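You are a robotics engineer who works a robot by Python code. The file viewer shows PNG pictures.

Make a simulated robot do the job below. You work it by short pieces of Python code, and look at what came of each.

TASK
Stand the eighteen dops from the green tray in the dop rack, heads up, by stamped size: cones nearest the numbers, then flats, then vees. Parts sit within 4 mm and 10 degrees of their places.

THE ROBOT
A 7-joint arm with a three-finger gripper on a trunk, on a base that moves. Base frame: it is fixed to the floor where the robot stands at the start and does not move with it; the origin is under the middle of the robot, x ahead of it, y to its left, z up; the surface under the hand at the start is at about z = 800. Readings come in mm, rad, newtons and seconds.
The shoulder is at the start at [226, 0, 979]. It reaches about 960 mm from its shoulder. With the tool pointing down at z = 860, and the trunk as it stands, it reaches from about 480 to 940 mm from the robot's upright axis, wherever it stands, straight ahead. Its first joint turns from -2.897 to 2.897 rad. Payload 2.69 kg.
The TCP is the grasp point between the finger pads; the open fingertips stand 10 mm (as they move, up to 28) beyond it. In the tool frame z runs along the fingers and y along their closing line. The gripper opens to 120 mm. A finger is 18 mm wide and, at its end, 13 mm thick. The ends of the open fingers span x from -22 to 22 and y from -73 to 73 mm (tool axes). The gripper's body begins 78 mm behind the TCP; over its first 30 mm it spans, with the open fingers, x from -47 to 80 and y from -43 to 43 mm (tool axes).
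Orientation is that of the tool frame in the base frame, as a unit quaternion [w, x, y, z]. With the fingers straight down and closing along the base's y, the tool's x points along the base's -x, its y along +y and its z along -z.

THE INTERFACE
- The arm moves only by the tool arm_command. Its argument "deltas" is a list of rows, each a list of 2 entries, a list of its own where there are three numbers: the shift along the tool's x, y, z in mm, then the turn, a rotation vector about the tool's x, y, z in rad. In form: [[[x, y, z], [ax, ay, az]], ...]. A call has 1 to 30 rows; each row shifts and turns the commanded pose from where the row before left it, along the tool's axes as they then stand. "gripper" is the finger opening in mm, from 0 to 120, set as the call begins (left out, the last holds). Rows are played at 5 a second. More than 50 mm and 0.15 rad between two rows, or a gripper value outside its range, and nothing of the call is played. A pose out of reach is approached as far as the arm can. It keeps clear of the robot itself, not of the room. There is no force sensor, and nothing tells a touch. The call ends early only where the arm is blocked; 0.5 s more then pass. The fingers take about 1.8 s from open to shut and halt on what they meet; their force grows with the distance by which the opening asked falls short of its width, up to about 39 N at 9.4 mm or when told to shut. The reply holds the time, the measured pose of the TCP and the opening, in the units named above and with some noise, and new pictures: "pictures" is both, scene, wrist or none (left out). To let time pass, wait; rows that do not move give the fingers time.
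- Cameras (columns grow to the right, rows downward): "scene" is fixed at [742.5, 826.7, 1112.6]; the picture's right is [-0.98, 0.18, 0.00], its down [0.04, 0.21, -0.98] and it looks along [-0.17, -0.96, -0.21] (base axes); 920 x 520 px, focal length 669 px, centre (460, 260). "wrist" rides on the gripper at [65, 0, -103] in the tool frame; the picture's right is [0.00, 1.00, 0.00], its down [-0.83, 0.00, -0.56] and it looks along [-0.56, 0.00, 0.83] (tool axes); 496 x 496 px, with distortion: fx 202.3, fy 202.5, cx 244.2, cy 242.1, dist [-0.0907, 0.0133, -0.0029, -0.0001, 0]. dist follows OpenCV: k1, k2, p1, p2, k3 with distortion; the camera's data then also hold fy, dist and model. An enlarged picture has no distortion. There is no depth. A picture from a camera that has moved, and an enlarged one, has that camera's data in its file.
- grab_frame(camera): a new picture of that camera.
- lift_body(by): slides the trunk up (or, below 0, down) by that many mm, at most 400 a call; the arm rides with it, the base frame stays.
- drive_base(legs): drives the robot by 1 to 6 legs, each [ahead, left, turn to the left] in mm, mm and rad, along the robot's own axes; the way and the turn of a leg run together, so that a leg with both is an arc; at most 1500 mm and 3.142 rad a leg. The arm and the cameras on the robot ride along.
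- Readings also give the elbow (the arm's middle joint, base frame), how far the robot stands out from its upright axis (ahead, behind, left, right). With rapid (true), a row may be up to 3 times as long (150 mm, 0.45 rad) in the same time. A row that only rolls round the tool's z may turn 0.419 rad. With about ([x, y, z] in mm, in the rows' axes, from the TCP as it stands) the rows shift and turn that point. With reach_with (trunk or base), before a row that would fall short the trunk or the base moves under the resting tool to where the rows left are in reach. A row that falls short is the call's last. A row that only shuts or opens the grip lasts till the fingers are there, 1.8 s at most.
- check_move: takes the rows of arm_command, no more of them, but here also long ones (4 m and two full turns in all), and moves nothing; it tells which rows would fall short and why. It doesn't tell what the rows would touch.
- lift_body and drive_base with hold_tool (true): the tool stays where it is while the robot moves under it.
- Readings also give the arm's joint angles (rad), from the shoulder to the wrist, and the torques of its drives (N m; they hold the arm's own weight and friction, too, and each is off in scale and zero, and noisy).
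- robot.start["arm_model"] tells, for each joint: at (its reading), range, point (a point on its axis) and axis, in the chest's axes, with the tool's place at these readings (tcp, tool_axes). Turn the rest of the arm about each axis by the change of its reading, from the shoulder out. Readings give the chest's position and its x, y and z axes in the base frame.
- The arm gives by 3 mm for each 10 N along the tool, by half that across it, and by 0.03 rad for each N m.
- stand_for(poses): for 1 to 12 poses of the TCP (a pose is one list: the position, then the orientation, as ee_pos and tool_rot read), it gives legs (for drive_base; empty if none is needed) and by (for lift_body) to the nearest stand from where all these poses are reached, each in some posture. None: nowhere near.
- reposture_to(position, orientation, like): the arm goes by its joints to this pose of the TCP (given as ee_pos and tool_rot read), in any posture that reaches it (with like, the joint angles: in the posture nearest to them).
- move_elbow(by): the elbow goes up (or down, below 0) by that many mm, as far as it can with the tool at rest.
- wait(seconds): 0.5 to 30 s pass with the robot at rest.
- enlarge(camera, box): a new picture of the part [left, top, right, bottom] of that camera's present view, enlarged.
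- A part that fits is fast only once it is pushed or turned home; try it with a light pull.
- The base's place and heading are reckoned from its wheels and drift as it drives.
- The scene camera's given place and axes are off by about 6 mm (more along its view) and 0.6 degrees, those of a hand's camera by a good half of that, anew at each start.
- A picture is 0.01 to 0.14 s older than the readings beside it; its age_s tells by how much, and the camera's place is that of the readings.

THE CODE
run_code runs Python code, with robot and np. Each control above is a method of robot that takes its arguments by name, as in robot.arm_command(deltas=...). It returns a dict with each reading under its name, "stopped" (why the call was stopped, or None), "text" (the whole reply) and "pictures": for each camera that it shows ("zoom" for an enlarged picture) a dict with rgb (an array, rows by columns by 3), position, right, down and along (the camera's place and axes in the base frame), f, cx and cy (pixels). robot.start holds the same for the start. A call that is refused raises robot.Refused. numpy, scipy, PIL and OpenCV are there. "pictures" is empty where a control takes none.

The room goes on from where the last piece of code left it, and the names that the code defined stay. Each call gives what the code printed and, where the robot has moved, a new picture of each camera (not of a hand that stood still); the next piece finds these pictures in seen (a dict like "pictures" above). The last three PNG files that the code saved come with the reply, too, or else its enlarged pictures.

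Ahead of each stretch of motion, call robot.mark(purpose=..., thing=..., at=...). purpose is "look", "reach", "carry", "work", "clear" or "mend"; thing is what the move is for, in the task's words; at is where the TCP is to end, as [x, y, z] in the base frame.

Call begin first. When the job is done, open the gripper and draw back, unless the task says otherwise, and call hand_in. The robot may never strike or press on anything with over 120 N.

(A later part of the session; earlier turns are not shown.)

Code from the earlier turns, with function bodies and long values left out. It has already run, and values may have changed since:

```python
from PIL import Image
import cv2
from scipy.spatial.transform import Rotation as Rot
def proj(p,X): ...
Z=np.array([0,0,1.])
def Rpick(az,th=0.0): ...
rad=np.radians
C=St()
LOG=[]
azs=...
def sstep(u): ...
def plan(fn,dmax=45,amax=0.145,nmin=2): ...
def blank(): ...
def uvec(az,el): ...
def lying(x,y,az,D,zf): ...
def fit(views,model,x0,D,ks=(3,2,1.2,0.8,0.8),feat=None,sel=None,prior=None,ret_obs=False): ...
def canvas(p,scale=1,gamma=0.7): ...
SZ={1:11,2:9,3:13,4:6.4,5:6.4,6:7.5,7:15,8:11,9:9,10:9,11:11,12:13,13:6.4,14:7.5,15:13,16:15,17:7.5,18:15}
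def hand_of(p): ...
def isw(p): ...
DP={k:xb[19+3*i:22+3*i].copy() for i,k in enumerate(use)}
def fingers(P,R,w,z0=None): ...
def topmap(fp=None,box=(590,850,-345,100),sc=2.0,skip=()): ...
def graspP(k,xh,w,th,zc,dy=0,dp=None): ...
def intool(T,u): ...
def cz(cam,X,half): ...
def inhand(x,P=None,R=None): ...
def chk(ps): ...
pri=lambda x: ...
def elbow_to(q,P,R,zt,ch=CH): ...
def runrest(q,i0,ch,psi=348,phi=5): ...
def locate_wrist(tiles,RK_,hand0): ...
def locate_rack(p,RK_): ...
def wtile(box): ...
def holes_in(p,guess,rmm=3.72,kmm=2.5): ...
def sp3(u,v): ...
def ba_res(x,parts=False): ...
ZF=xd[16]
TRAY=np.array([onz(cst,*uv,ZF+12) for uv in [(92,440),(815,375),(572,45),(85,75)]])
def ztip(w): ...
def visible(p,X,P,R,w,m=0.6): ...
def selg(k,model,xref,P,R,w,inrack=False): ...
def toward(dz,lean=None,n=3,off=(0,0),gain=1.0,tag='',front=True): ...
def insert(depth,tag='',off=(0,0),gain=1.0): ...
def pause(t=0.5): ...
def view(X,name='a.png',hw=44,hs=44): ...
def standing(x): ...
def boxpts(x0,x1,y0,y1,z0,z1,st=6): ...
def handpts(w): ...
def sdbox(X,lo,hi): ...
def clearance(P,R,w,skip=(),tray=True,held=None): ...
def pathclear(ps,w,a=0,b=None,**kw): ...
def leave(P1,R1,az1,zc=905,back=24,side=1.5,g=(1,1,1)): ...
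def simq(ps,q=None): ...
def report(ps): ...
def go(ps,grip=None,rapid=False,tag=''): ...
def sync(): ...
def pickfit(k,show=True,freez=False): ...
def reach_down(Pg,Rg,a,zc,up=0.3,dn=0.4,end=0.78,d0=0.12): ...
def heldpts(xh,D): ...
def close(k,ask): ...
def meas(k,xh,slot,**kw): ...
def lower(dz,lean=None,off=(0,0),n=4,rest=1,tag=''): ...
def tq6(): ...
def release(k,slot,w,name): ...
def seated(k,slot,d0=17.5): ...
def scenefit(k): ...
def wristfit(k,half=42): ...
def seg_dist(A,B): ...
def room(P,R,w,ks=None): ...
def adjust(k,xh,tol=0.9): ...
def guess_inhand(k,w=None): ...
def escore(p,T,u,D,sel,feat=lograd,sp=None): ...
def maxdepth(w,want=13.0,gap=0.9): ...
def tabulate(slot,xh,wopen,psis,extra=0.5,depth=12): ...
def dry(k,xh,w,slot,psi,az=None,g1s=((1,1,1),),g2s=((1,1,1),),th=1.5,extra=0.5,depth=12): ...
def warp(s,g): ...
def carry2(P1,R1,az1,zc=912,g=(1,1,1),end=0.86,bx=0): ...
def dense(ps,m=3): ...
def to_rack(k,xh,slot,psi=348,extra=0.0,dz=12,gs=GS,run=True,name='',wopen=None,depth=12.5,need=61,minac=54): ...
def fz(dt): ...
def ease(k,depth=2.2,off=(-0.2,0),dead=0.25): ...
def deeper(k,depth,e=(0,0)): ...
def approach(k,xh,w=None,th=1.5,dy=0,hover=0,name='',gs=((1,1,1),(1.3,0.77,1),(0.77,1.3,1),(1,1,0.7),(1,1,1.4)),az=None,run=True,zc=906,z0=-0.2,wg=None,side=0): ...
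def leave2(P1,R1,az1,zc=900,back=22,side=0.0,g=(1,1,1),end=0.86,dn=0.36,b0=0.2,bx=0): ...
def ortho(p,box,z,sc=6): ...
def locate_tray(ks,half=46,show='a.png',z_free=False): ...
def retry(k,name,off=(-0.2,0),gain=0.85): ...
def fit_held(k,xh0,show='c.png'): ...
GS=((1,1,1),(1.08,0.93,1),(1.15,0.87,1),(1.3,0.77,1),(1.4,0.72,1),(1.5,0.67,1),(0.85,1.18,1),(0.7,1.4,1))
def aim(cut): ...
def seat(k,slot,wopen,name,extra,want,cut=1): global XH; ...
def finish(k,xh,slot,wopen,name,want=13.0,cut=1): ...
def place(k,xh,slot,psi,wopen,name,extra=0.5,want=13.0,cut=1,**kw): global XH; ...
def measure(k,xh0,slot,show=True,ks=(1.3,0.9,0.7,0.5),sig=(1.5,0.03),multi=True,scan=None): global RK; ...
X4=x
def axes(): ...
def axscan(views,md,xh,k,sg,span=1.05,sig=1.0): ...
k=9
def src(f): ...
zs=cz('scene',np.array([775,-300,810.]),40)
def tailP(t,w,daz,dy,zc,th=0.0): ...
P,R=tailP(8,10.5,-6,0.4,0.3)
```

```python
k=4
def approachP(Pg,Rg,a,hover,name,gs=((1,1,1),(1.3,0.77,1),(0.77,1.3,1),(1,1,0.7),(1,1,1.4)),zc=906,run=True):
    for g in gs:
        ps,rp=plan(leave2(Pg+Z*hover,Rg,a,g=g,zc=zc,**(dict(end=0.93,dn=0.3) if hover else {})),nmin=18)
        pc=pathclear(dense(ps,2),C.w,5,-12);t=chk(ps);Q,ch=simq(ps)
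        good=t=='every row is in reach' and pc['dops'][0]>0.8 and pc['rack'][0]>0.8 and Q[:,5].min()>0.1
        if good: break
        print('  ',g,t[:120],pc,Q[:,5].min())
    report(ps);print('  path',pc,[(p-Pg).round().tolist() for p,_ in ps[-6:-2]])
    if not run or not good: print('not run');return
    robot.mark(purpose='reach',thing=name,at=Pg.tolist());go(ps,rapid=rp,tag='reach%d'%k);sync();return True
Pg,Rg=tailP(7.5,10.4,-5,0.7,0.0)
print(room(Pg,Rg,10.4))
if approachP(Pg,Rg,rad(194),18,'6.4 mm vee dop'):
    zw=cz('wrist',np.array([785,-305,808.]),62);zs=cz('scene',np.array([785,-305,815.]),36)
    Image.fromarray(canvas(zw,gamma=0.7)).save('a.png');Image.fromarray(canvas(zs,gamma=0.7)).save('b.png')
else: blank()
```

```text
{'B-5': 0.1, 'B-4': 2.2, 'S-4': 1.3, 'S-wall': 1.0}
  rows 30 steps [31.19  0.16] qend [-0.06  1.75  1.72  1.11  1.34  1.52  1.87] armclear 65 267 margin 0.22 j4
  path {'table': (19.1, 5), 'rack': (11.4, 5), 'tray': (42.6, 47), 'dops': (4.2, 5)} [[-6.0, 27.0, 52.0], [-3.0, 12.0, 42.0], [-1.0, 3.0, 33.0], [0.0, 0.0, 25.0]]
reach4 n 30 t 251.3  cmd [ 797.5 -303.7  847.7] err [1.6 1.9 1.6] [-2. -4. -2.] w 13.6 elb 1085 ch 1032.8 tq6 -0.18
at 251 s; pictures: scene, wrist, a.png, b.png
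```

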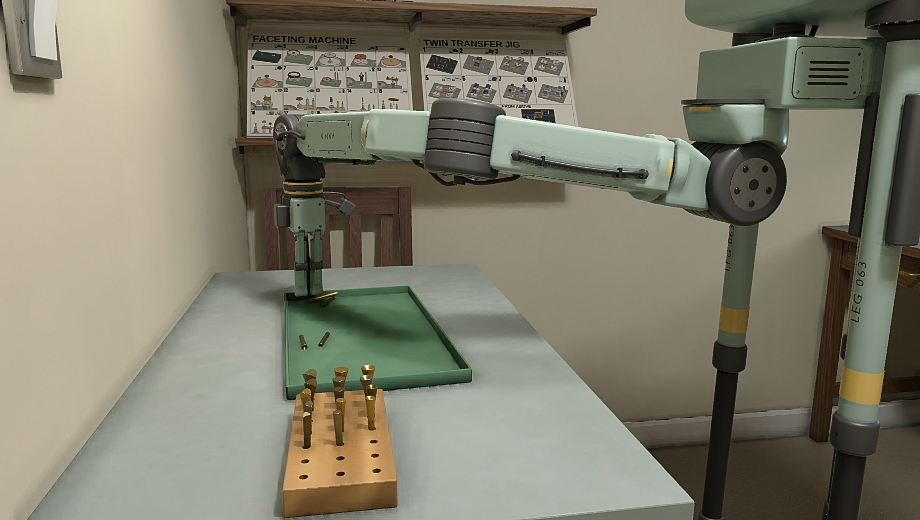

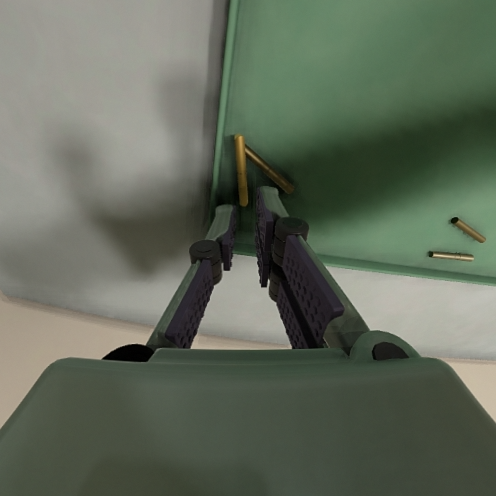

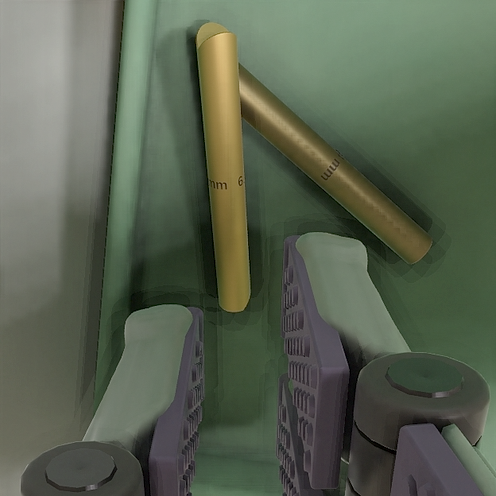

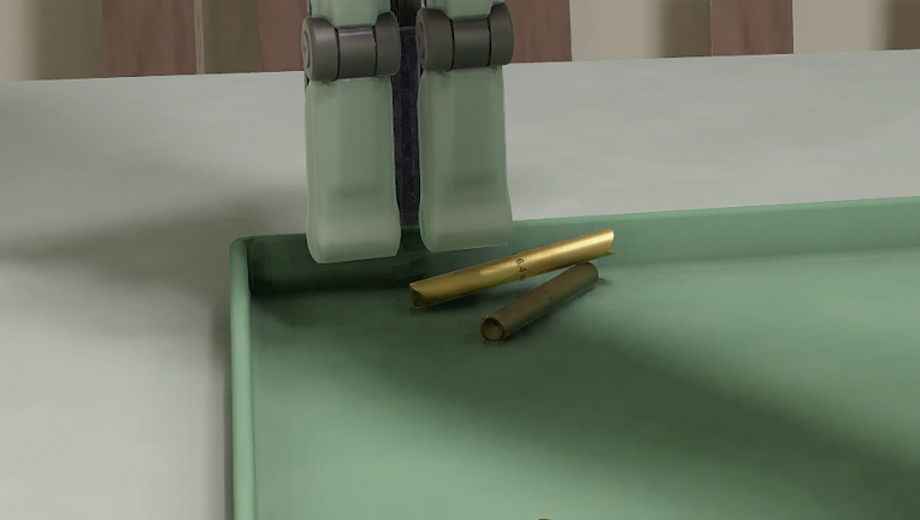

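```python
md4=lambda x:(np.array(x[:3]),uvec(x[3],x[4]))
x=X4.copy()
zw=cz('wrist',np.array([778,-305,808.]),52);zs=cz('scene',np.array([778,-305,812.]),30)
for kk in ((3.5,2.2),(1.2,0.8)):
    sg=selg(4,md4,x,C.Ph,C.Rh,C.w);x,info=fit([zw,zs],md4,x,SZ[4],ks=kk,sel=sg,prior=lambda x:np.array([(x[2]-807.3)/0.3*0.3]))
print('D4',x,x-X4,info);X4n=x.copy()
md5=lambda x:lying(x[0],x[1],x[2],SZ[5],ZF);x=DP[5].copy()
for kk in ((3.5,2.2),(1.2,0.8)):
    sg=selg(5,md5,x,C.Ph,C.Rh,C.w);x,info=fit([zw],md5,x,SZ[5],ks=kk,sel=lambda p,o:sg(p,o)&(o[:,0]>10))
print('D5',x,x-DP[5],info);X5n=x.copy()
im=canvas(zw,gamma=0.6);im=cv2.resize(im,None,fx=2,fy=2,interpolation=cv2.INTER_CUBIC)
pp=lambda X:((proj(zw,np.atleast_2d(X))+0.5)*2-0.5).round().astype(np.int32)
for zz,col in ((ZF,(255,0,0)),(816.3,(0,255,255))):
    a,b=TRAY[2].copy(),TRAY[3].copy();a[2]=b[2]=zz
    for q in pp(a+np.linspace(0.45,1,50)[:,None]*(b-a)): cv2.circle(im,tuple(q.tolist()),1,col,-1)
for F in fingers(C.Ph,C.Rh,C.w): cv2.polylines(im,[pp(F)],True,(255,255,255),1)
for F in fingers(C.Ph-Z*18,C.Rh,10.4): cv2.polylines(im,[pp(F)],True,(255,0,255),1)
for T,u in (md4(X4n),md5(X5n)): cv2.polylines(im,[pp(np.array([T,T+50*u]))],False,(0,0,255),1)
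Image.fromarray(im).save('a.png');print(C.Ph-C.P,intool(*md4(X4n)))
```

```text
D4 [ 796.62 -304.68  807.13    3.44    0.15] [ 0.58 -0.58 -0.05 -0.02  0.01] (239, 0.13)
D5 [ 755.36 -318.63    1.13] [-0.58 -1.37  0.  ] (122, 0.07)
[0.79 0.94 0.82] (array([ 2.21, -1.36, 41.35]), array([51.5 , -4.43, 33.52]), array([ 0.99, -0.06, -0.16]))
at 251 s; pictures: a.png
```

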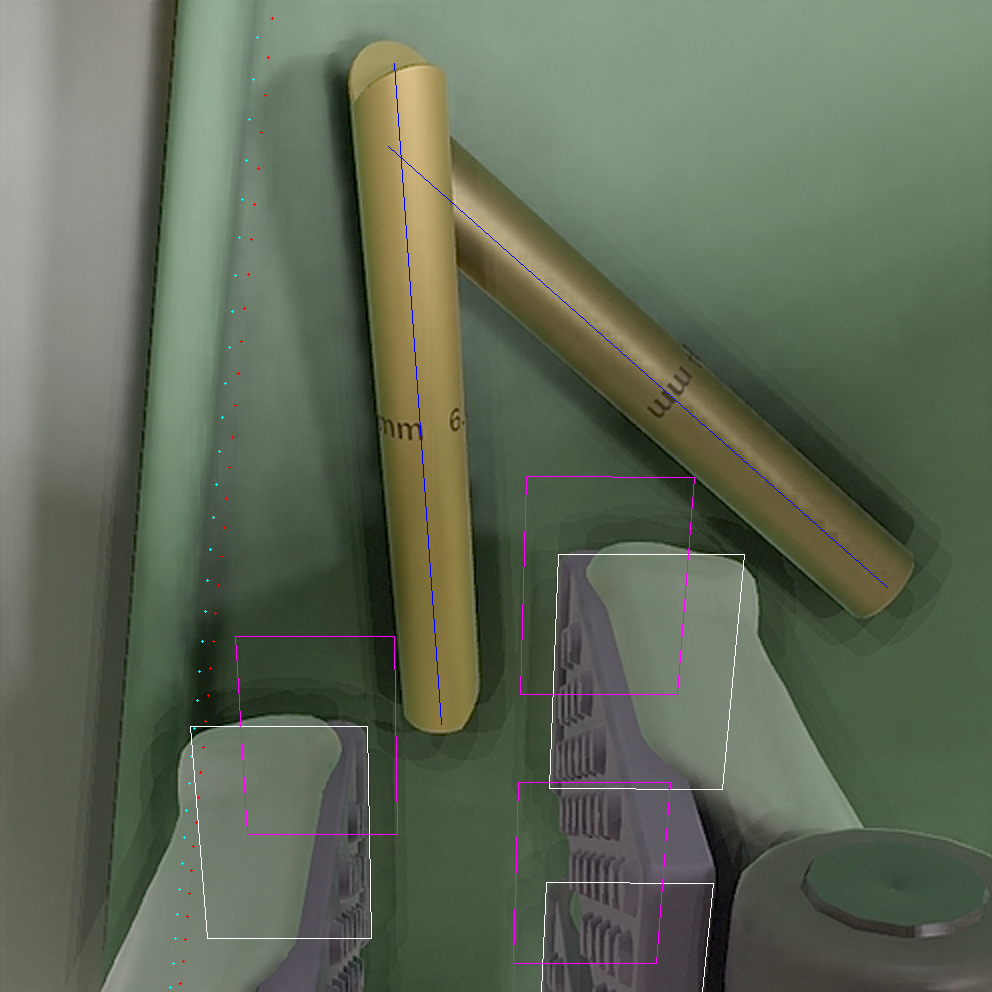

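```python
X4=X4n.copy();DP[4]=X4[[0,1,3]].copy();DP[5]=X5n.copy()
hx,hy=axes();P0_=C.P.copy();P1=P0_+hx*0.9-hy*0.3-Z*17.8
t0=np.array(C.last['joint torques'])
go([(P0_+(P1-P0_)*np.array([min(1,2.5*f)]*2+[f]),C.R) for f in (0.12,0.34,0.6,0.85,1.0)],grip=10.4,tag='down4');sync()
print(fz(np.array(C.last['joint torques'])-t0))
zw=cz('wrist',np.array([778,-305,808.]),52);zs=cz('scene',np.array([778,-305,812.]),30)
Image.fromarray(cv2.resize(canvas(zw,gamma=0.6),None,fx=1.5,fy=1.5)).save('a.png');Image.fromarray(canvas(zs,gamma=0.7)).save('b.png')
```

```text
down4 n 5 t 252.6  cmd [ 796.7 -304.2  829.9] err [1.  1.1 2.1] [-2. -4. -2.] w 10.9 elb 1078 ch 1032.8 tq6 -0.14
(-0.3854133808498777, 0.5550068632885781)
at 253 s; pictures: scene, wrist, a.png, b.png
```

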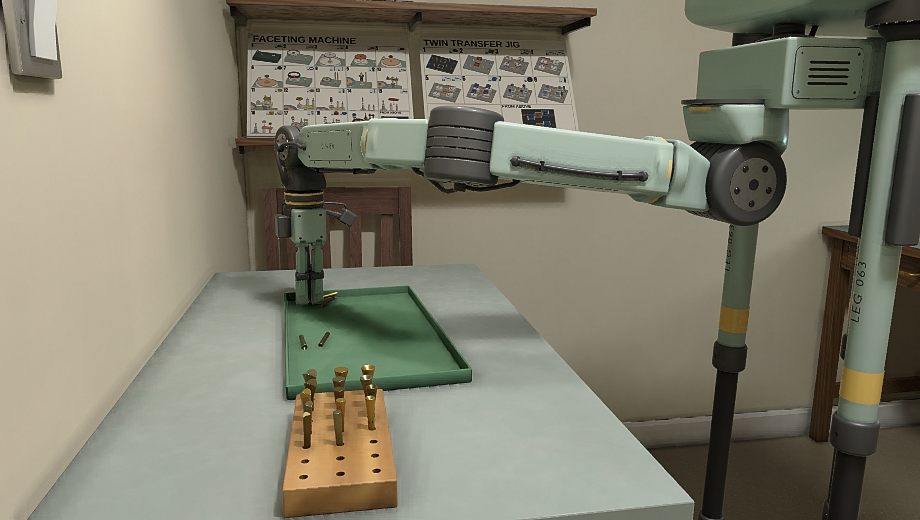

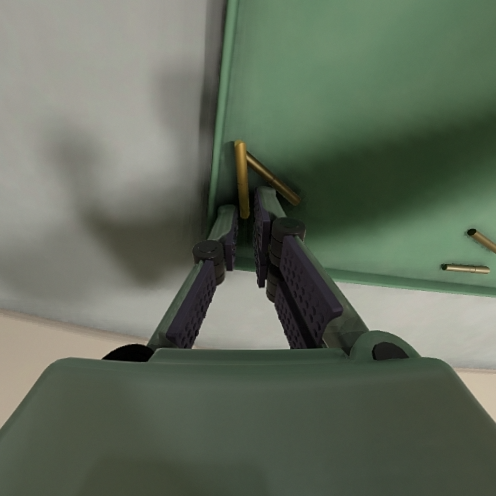

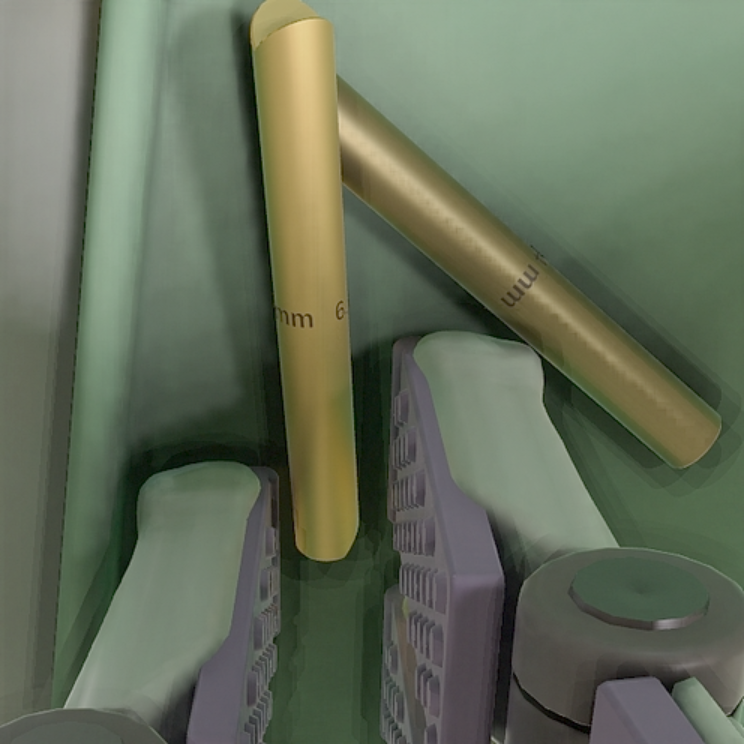

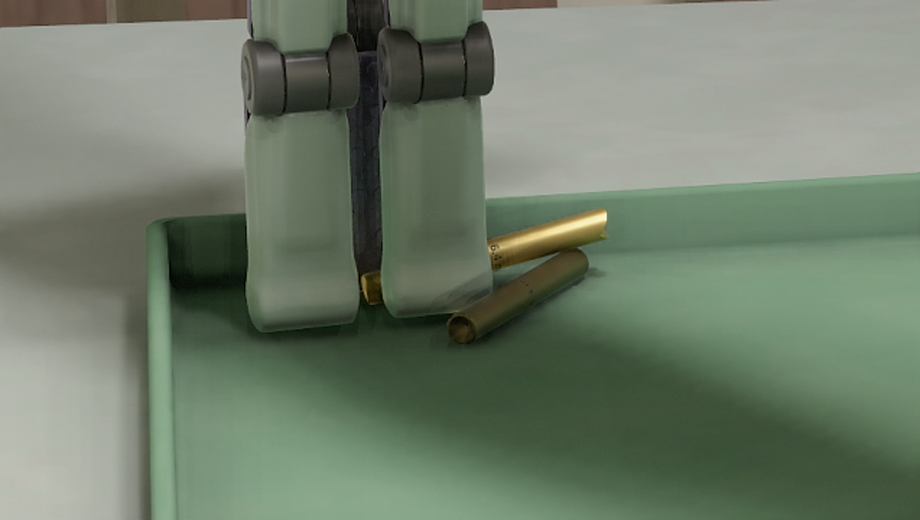

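```python
x=X4.copy()
for kk in ((2.5,1.6),(1.2,0.8)):
    sg=selg(4,md4,x,C.Ph,C.Rh,C.w);x,info=fit([zw,zs],md4,x,SZ[4],ks=kk,sel=lambda p,o:sg(p,o)&(isw(p)|(o[:,0]>25)),prior=lambda x:np.array([(x[2]-807.3)/0.3*0.3]))
print(x-X4,info,intool(*md4(x)),ztip(6.4))
Tt,Ht,ut=intool(*md4(x))
if Tt[2]+6*ut[2]<ztip(6.4)-1.0:
    close(4,2.6)
    zw=cz('wrist',np.array([778,-305,808.]),58);zs=cz('scene',np.array([778,-305,812.]),30)
    Image.fromarray(cv2.resize(canvas(zw,gamma=0.6),None,fx=1.5,fy=1.5)).save('a.png');Image.fromarray(canvas(zs,gamma=0.7)).save('b.png')
else: blank()
```

```text
[-0.98  0.3   0.22  0.01  0.  ] (154, 0.17) (array([ 1.76, -0.28, 23.58]), array([51.01, -3.8 , 15.73]), array([ 0.99, -0.07, -0.16])) 24.936285749807375
close4 n 1 t 253.4  cmd [ 796.7 -304.2  829.9] err [1.  1.1 2.1] [-2. -4. -2.] w 6.3 elb 1078 ch 1032.8 tq6 -0.12
at 253 s; pictures: scene, wrist, a.png, b.png
```

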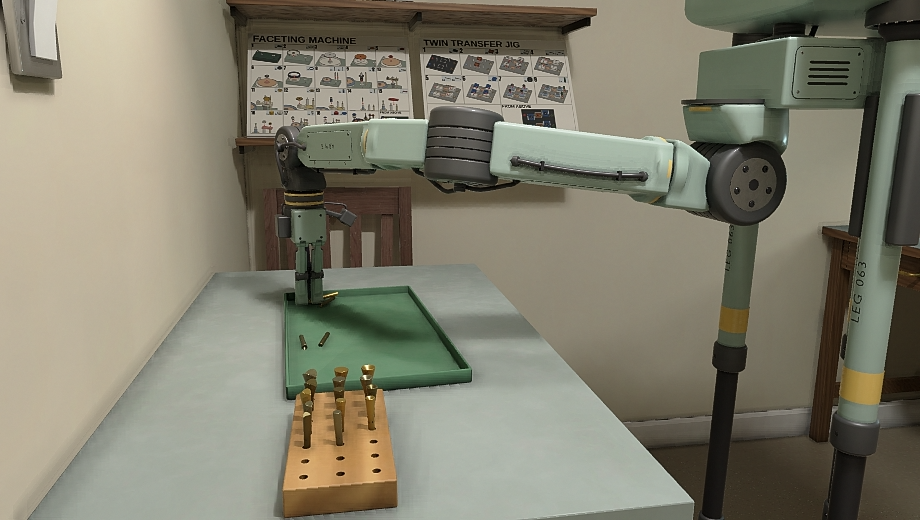

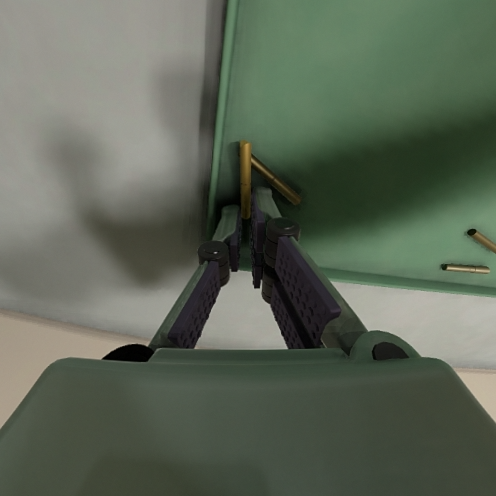

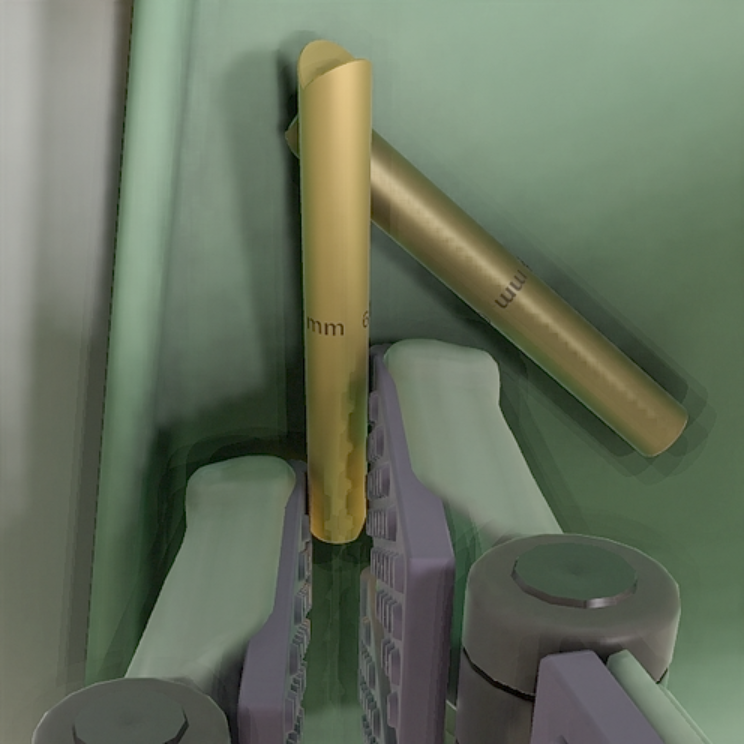

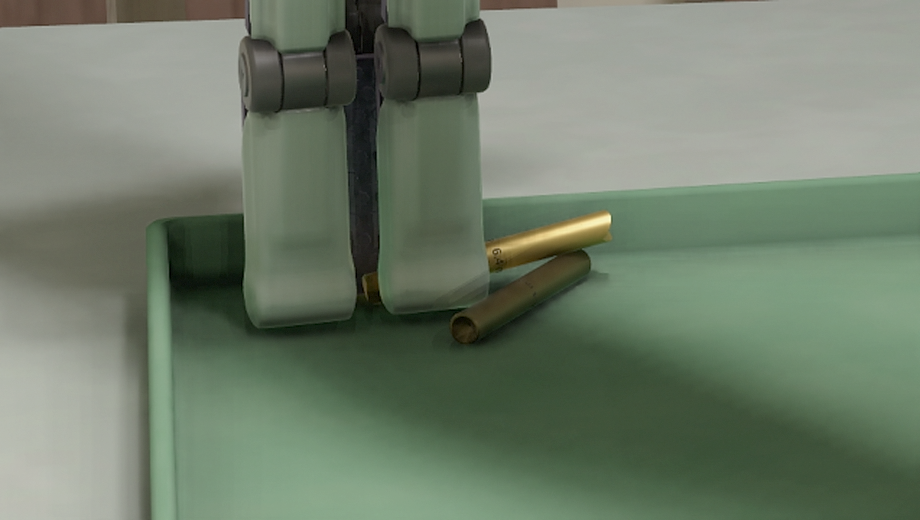

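```python
P0_,R0_=C.P.copy(),C.R.copy();a4=DP[4][2]*0+rad(194)
hx,hy=axes();a4=np.arctan2(hx[1],hx[0])%(2*np.pi)
R1=Rpick(a4,rad(5.5));P1=np.array([790,-234,0.]);P1[2]=ZF-0.3-(R1@np.array([22,0,ztip(6.4)]))[2]
def fn(u):
    s=float(sstep((u-0.1)/0.8));p=P0_+(P1-P0_)*s;p[2]+=15*(float(sstep(u/0.3))-float(sstep((u-0.62)/0.38)))
    return p,Rpick(a4,rad(5.5)*s)
ps=[fn(u) for u in np.linspace(0,1,12)[1:]]
print(np.array([p for p,_ in ps]).round(1),chk(ps),np.degrees(a4),Rot.from_matrix(Rpick(a4,0)@R0_.T).magnitude())
robot.mark(purpose='carry',thing='6.4 mm vee dop',at=P1.tolist());go(ps,tag='shift4');sync()
Xc=C.Ph+C.Rh@np.array([26,0,20.])
zw=cz('wrist',Xc,58);zs=cz('scene',Xc,36)
Image.fromarray(canvas(zw,gamma=0.6)).save('a.png');Image.fromarray(canvas(zs,gamma=0.7)).save('b.png')
```

```text
[[ 796.7 -304.2  833.2]
 [ 796.5 -302.1  839.7]
 [ 795.9 -295.8  844.6]
 [ 795.  -286.3  845.1]
 [ 793.9 -275.1  845.3]
 [ 792.8 -263.1  845.5]
 [ 791.7 -251.8  845.6]
 [ 790.8 -242.4  842.9]
 [ 790.2 -236.1  837.9]
 [ 790.  -234.   833.1]
 [ 790.  -234.   831. ]] every row is in reach 193.76680838476886 4.374413032886925e-16
shift4 n 11 t 255.9  cmd [ 790. -234.  831.] err [2.2 0.5 2.2] [-2.  3. -2.] w 6.3 elb 1095 ch 1032.8 tq6 -0.18
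at 256 s; pictures: scene, wrist, a.png, b.png
```

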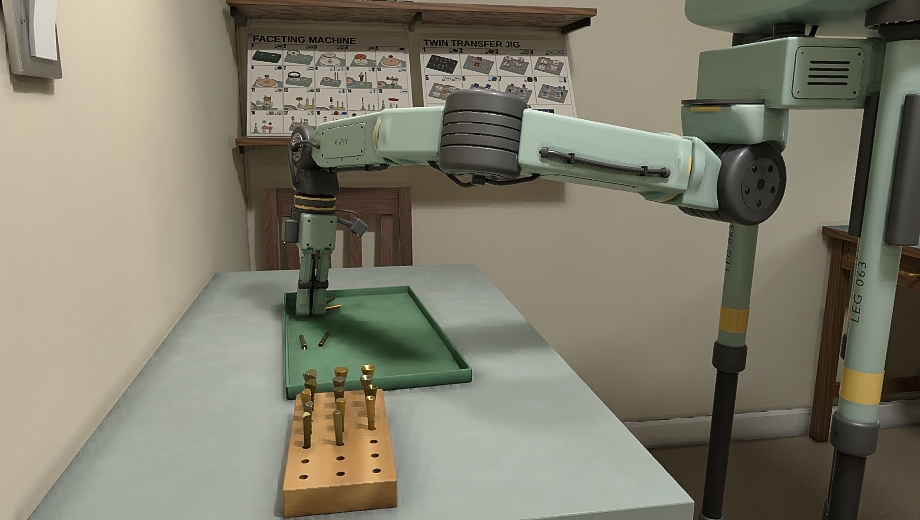

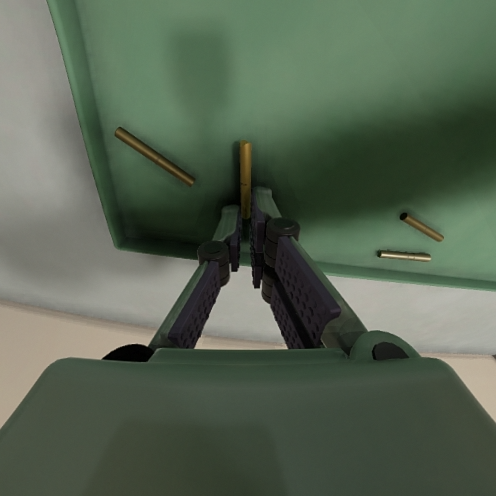

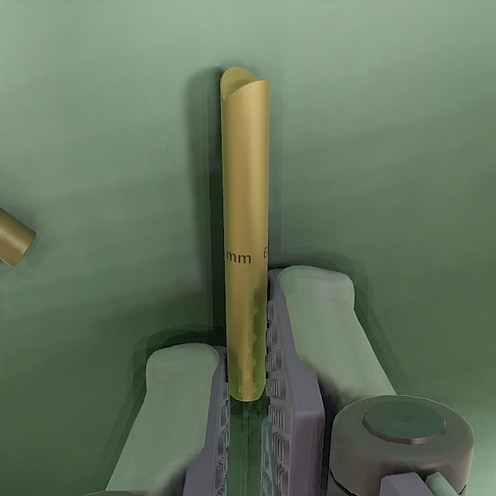

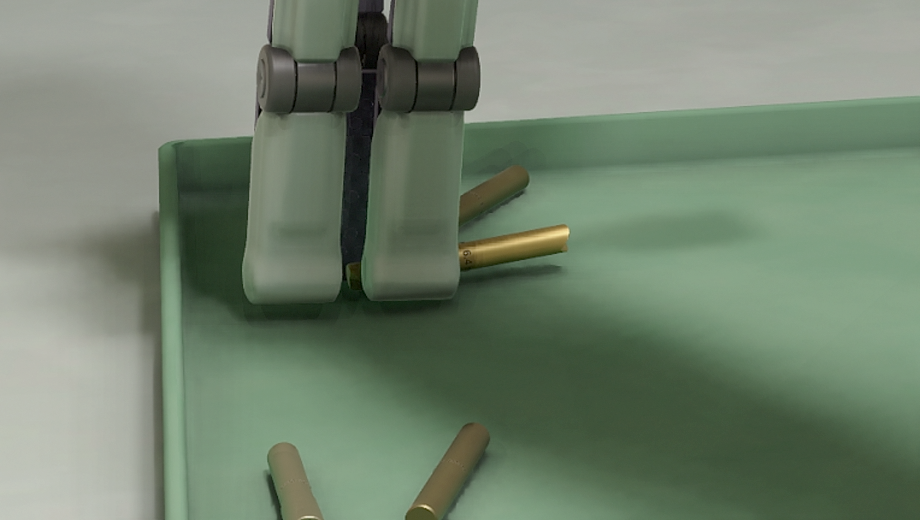

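```python
hx,hy=axes();P0_=C.P.copy()
Tl=C.P+C.R@np.array([1.8,0,23.4]);DP[4]=np.array([Tl[0],Tl[1],a4])
P1,R1=graspP(4,6.5,12,rad(0.8),-0.6);print(P1,room(P1,R1,12))
ps=[(P0_,C.R.copy())]+[(P0_+(P1-P0_)*s,Rpick(a4,rad(5.5-4.7*s))) for s in (0.06,0.24,0.5,0.76,0.94,1.0)]
print([round(float((p+R@np.array([22,0,ztip(12)]))[2]-ZF),2) for p,R in ps])
robot.mark(purpose='reach',thing='6.4 mm vee dop',at=P1.tolist());go(ps,grip=12,tag='slide4');sync()
DP[4][:2]+=C.dP[:2]
pickfit(4)
```

```text
[ 747.9  -244.32  829.5 ] {'B-4': 2.8, 'A-4': 2.8, 'S-4': 2.8}
[-0.83, -0.83, -0.79, -0.74, -0.67, -0.62, -0.6]
slide4 n 7 t 257.8  cmd [ 747.9 -244.3  829.5] err [1.1 0.6 4.8] [-3. -5. -2.] w 12.0 elb 1092 ch 1032.9 tq6 -0.09
  D 4 moved [ 1.58 -0.13  1.28] (173, 0.16) in tool (array([-44.86,  -0.45,  25.2 ]), array([ 5.12, -1.55, 24.3 ]))
at 258 s; pictures: scene, wrist, a.png
```

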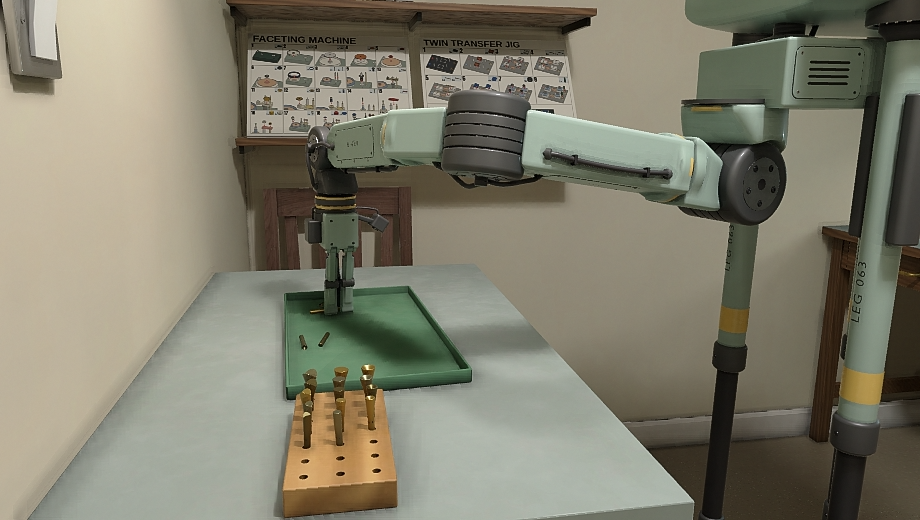

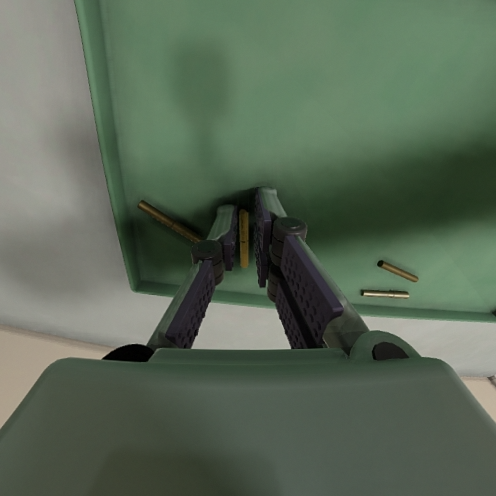

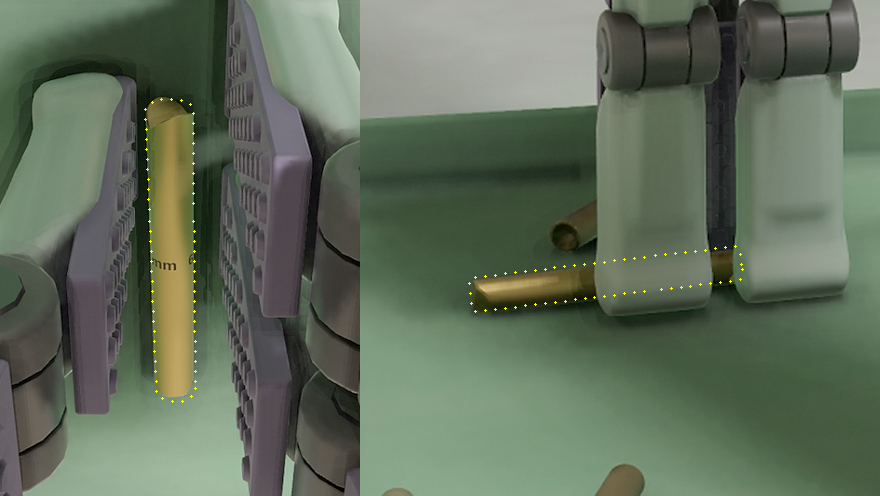

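```python
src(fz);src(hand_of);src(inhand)
for L in LOG[-5:]: print(L['tag'],L['P'].round(2),(L['Pm']-L['P']).round(2),(L['Pc']-L['P']).round(2),L['tq'])
print(fz(np.array(LOG[-1]['tq'])-np.array(LOG[-2]['tq'])))
T,u=lying(*DP[4],SZ[4],ZF);zw=cz('wrist',T+26*u,44);zs=cz('scene',T+35*u+Z*8,24)
mdz=lambda x:lying(x[0],x[1],x[2],SZ[4],ZF+x[3]);x=np.r_[DP[4],0]
for kk in ((1.5,1.0),(0.8,0.6)):
    sg=selg(4,mdz,x,C.Ph,C.Rh,C.w);x,info=fit([zw],mdz,x,SZ[4],ks=kk,sel=sg)
print(x-np.r_[DP[4],0],info,intool(*mdz(x)))
im=canvas(zs,gamma=0.65)
for P_,col in ((C.P,(255,0,0)),(C.Pm,(0,255,255))):
    for F in fingers(P_,C.Rh,C.w)[:2]: cv2.polylines(im,[proj(zs,F).round().astype(np.int32)],True,col,1)
Image.fromarray(im).save('a.png')
```

```text
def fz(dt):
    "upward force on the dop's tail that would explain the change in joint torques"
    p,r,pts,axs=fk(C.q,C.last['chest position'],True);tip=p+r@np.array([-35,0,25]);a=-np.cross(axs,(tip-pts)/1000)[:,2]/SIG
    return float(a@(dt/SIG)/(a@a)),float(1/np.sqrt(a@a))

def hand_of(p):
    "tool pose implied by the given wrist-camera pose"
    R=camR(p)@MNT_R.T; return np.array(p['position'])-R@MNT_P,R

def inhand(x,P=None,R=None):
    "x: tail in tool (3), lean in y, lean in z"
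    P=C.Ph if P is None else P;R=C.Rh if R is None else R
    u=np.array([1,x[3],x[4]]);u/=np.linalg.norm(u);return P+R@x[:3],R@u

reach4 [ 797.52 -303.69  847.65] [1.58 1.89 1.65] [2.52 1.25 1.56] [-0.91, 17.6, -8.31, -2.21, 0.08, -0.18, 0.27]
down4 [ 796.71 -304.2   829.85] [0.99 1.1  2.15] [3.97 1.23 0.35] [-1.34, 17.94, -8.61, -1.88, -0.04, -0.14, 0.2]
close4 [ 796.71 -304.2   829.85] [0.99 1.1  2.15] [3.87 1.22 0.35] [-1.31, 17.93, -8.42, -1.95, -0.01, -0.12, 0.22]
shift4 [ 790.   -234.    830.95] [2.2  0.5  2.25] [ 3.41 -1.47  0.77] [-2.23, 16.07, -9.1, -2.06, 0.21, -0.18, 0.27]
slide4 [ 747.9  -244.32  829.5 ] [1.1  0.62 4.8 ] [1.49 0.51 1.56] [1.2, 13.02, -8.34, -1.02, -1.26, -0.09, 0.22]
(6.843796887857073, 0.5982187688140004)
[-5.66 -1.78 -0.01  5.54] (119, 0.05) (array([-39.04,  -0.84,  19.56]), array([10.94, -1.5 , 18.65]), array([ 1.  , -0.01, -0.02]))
at 258 s; pictures: a.png
```

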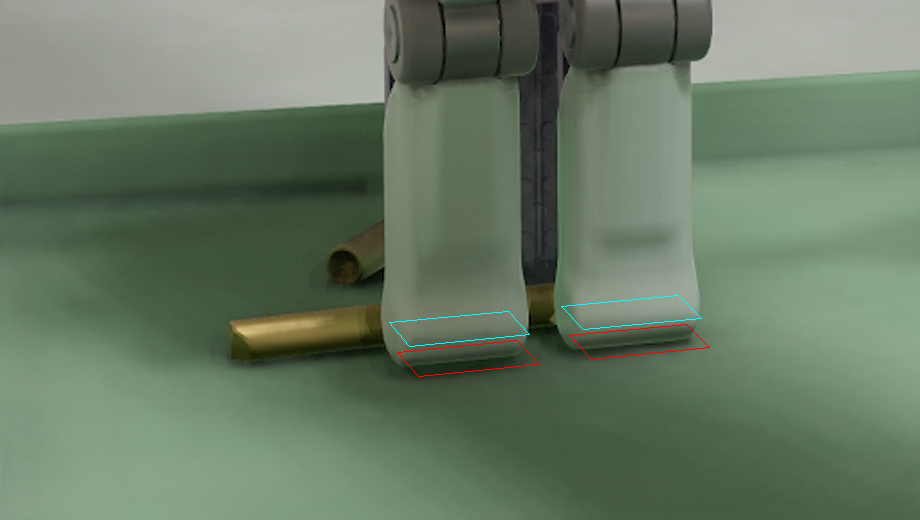

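```python
x0=guess_inhand(4);print(x0);x0[0]-=0.0;x0[2]=24.5
close(4,2.4);XH=fit_held(4,x0)
```

```text
[-44.86   0.    25.2    0.    -0.02]
close4 n 1 t 258.4  cmd [ 747.9 -244.3  829.5] err [-0.5 -0.3  2.5] [-1. -2. -4.] w 6.3 elb 1092 ch 1032.8 tq6 -0.44
  held [-44.864, -0.414, 24.5, 0.012, -0.018] (22, 0.01) 0.5
at 258 s; pictures: scene, wrist, c.png
```

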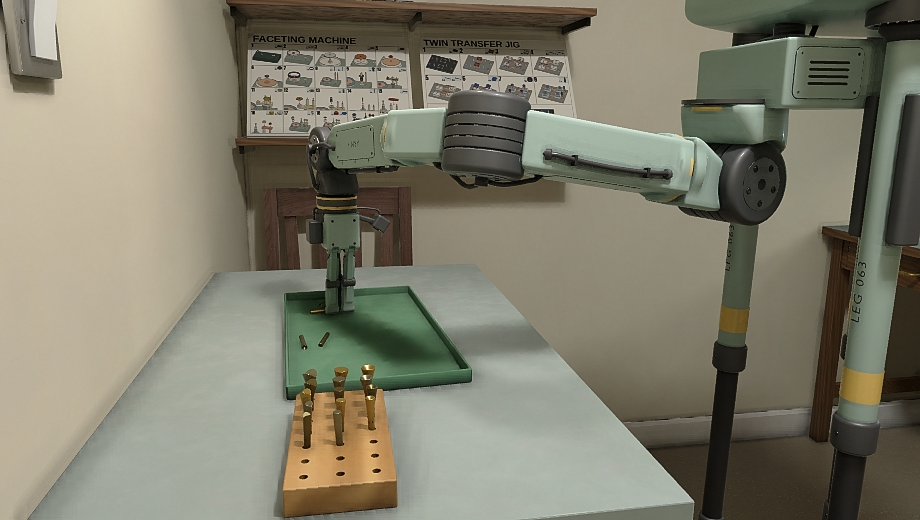

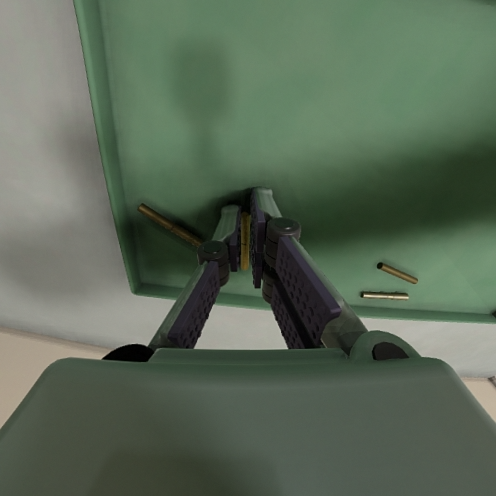

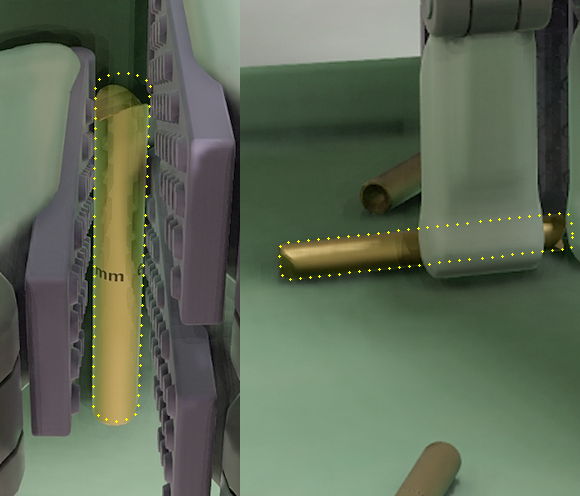

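```python
k=4;XH[0]=-45.7;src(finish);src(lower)
if to_rack(k,XH,(2,5),psi=343,extra=2.3,name='6.4 mm vee dop',wopen=12.5,depth=13,gs=GS,dz=9):
    XH=meas(k,XH,(2,5),show='a.png',sig=(0.7,0.015))
else: blank()
```

```text
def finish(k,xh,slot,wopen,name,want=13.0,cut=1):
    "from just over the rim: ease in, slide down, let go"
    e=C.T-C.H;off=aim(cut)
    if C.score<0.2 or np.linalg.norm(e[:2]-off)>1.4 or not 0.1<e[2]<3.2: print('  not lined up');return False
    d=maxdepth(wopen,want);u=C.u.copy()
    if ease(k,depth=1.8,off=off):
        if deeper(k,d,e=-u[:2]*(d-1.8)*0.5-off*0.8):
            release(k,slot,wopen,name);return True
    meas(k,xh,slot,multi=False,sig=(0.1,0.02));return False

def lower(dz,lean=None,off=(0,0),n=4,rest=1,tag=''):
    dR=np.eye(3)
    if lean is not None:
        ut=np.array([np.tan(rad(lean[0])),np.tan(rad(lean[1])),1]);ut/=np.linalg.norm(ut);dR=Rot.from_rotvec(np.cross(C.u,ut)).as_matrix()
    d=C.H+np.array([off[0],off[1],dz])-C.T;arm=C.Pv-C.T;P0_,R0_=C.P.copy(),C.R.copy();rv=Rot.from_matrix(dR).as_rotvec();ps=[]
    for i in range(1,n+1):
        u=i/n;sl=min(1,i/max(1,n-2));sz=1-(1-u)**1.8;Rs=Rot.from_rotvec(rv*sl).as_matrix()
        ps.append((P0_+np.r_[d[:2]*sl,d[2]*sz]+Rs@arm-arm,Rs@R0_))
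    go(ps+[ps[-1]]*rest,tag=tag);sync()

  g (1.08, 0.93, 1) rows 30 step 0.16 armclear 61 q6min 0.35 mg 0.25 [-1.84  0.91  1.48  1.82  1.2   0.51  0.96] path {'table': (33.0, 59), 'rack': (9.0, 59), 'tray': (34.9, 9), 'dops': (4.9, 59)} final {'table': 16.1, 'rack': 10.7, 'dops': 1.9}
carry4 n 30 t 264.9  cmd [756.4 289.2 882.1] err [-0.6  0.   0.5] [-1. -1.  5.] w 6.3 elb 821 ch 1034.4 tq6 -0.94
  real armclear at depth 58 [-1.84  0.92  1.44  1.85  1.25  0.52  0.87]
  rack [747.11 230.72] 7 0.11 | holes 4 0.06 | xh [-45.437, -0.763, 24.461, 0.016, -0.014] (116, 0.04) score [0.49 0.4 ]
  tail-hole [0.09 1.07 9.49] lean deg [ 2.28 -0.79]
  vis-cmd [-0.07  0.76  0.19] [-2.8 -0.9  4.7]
at 265 s; pictures: scene, wrist, a.png
```

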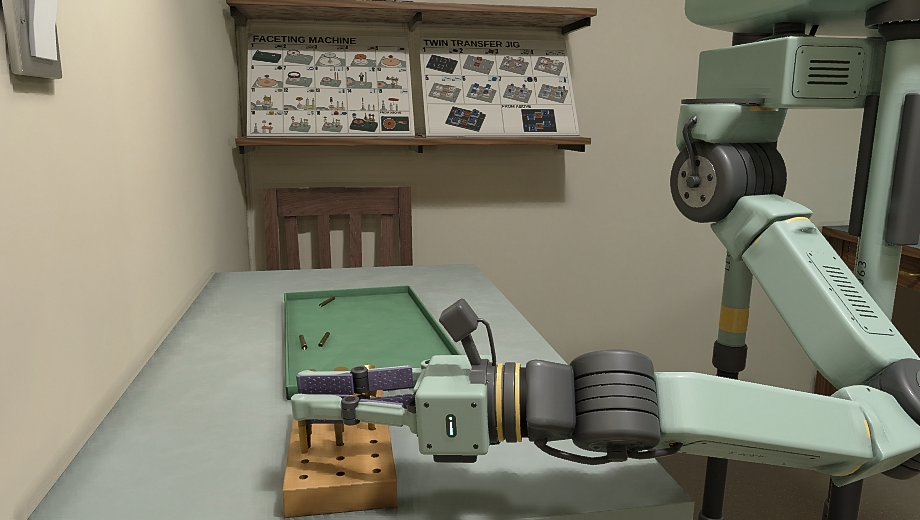

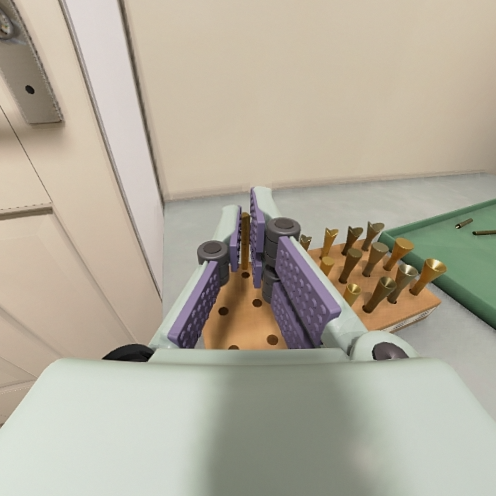

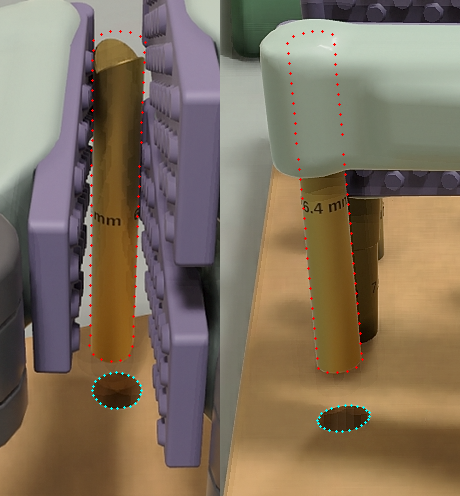

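```python
def aim(cut):
    h=C.R[:2,2]/np.linalg.norm(C.R[:2,2]);r=np.array([h[1],-h[0]]);c=complex(cut);return -h*0.45*c.real+r*0.45*c.imag
print(seat(4,(2,5),12.5,'6.4 mm vee dop',2.3,13.5,cut=-0.2+0.6j))
```

```text
near4 n 5 t 265.9  cmd [756.3 287.8 873.8] err [ 0.7 -0.4 -0.4] [-1. -3.  2.] w 6.3 elb 816 ch 1034.4 tq6 -1.03
  rack [747.11 230.73] 7 0.14 | holes 4 0.16 | xh [-45.713, -0.879, 24.359, 0.02, -0.015] (114, 0.07) score [0.46 0.42]
  tail-hole [ 0.62 -0.57  0.84] lean deg [ 2.14 -0.99]
  vis-cmd [0.58 0.37 0.08] [-3.3 -1.8  4.3]
  depth 13.5 {'table': 15.3, 'rack': 10.2, 'dops': 1.6}
ease4 n 5 t 267.2  cmd [755.7 288.1 871.1] err [-0.2 -1.1 -1.3] [-1. -3.  5.] w 6.3 elb 816 ch 1034.4 tq6 -0.93
  Fz -0.0 +-0.4
deep4 n 4 t 268.4  cmd [755.5 288.4 859.4] err [ 0.1  1.8 -1.6] [-1. -3.  2.] w 6.3 elb 804 ch 1034.4 tq6 -1.02
  Fz 0.1
open4 n 1 t 268.9  cmd [755.5 288.4 859.4] err [ 0.1  1.8 -1.6] [-1. -3.  2.] w 12.1 elb 804 ch 1034.4 tq6 -0.92
  seated [ -0.36   0.21 -17.09] [-0.09 -2.65] (91, 0.1)
True
at 269 s; pictures: scene, wrist, b.png, a.png
```

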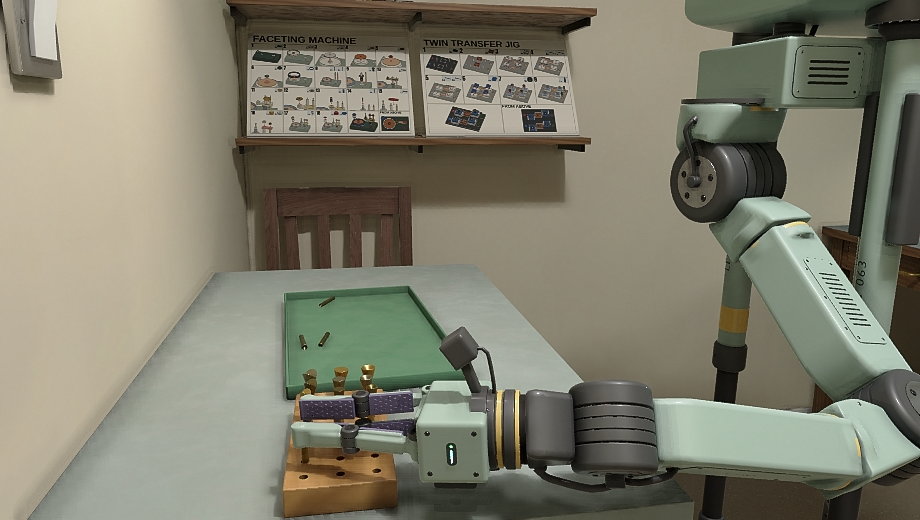

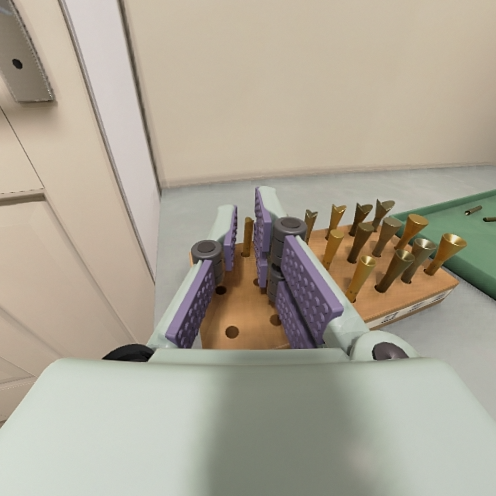

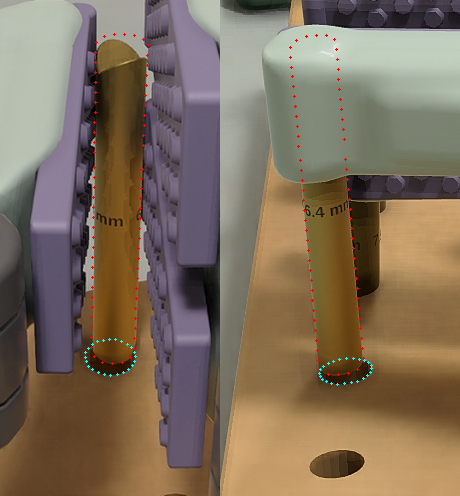

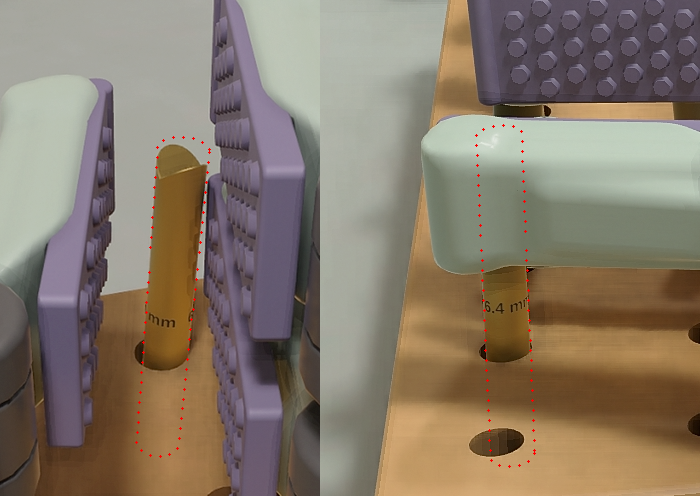

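```python
k=13;print(scenefit(13),scenefit(14),scenefit(5))
if approach(13,6.0,th=0.8,name='6.4 mm flat dop',z0=-0.3): pickfit(13)
else: blank()
```

```text
(array([0.05, 0.56, 0.18]), (71, 0.09)) (array([-0.21,  0.72, -0.02]), (74, 0.11)) (array([0.37, 1.71, 0.21]), (95, 0.12))
  room {'B-13': 3.0, 'A-13': 3.0, 'S-13': 3.0}
  rows 27 steps [27.9   0.14] qend [-0.57  1.83  1.74  1.6   1.33  1.41  0.77] armclear 59 266 margin 0.23 j2
  path {'table': (24.6, 5), 'rack': (19.2, 5), 'tray': (35.3, 41), 'dops': (7.1, 5)} [[-0.0, 5.0, 40.0], [-0.0, 0.0, 28.0], [0.0, -0.0, 17.0], [0.0, -0.0, 8.0]]
reach13 n 27 t 274.7  cmd [ 764.4 -114.9  829.8] err [ 0.3 -0.4  1.9] [ 1. -9.  3.] w 12.1 elb 1111 ch 1034.4 tq6 -0.12
  D 13 moved [ 0.34 -0.9   0.51] (168, 0.23) in tool (array([-43.28,  -0.38,  23.95]), array([ 6.72, -0.6 , 23.15]))
at 275 s; pictures: scene, wrist, a.png
```

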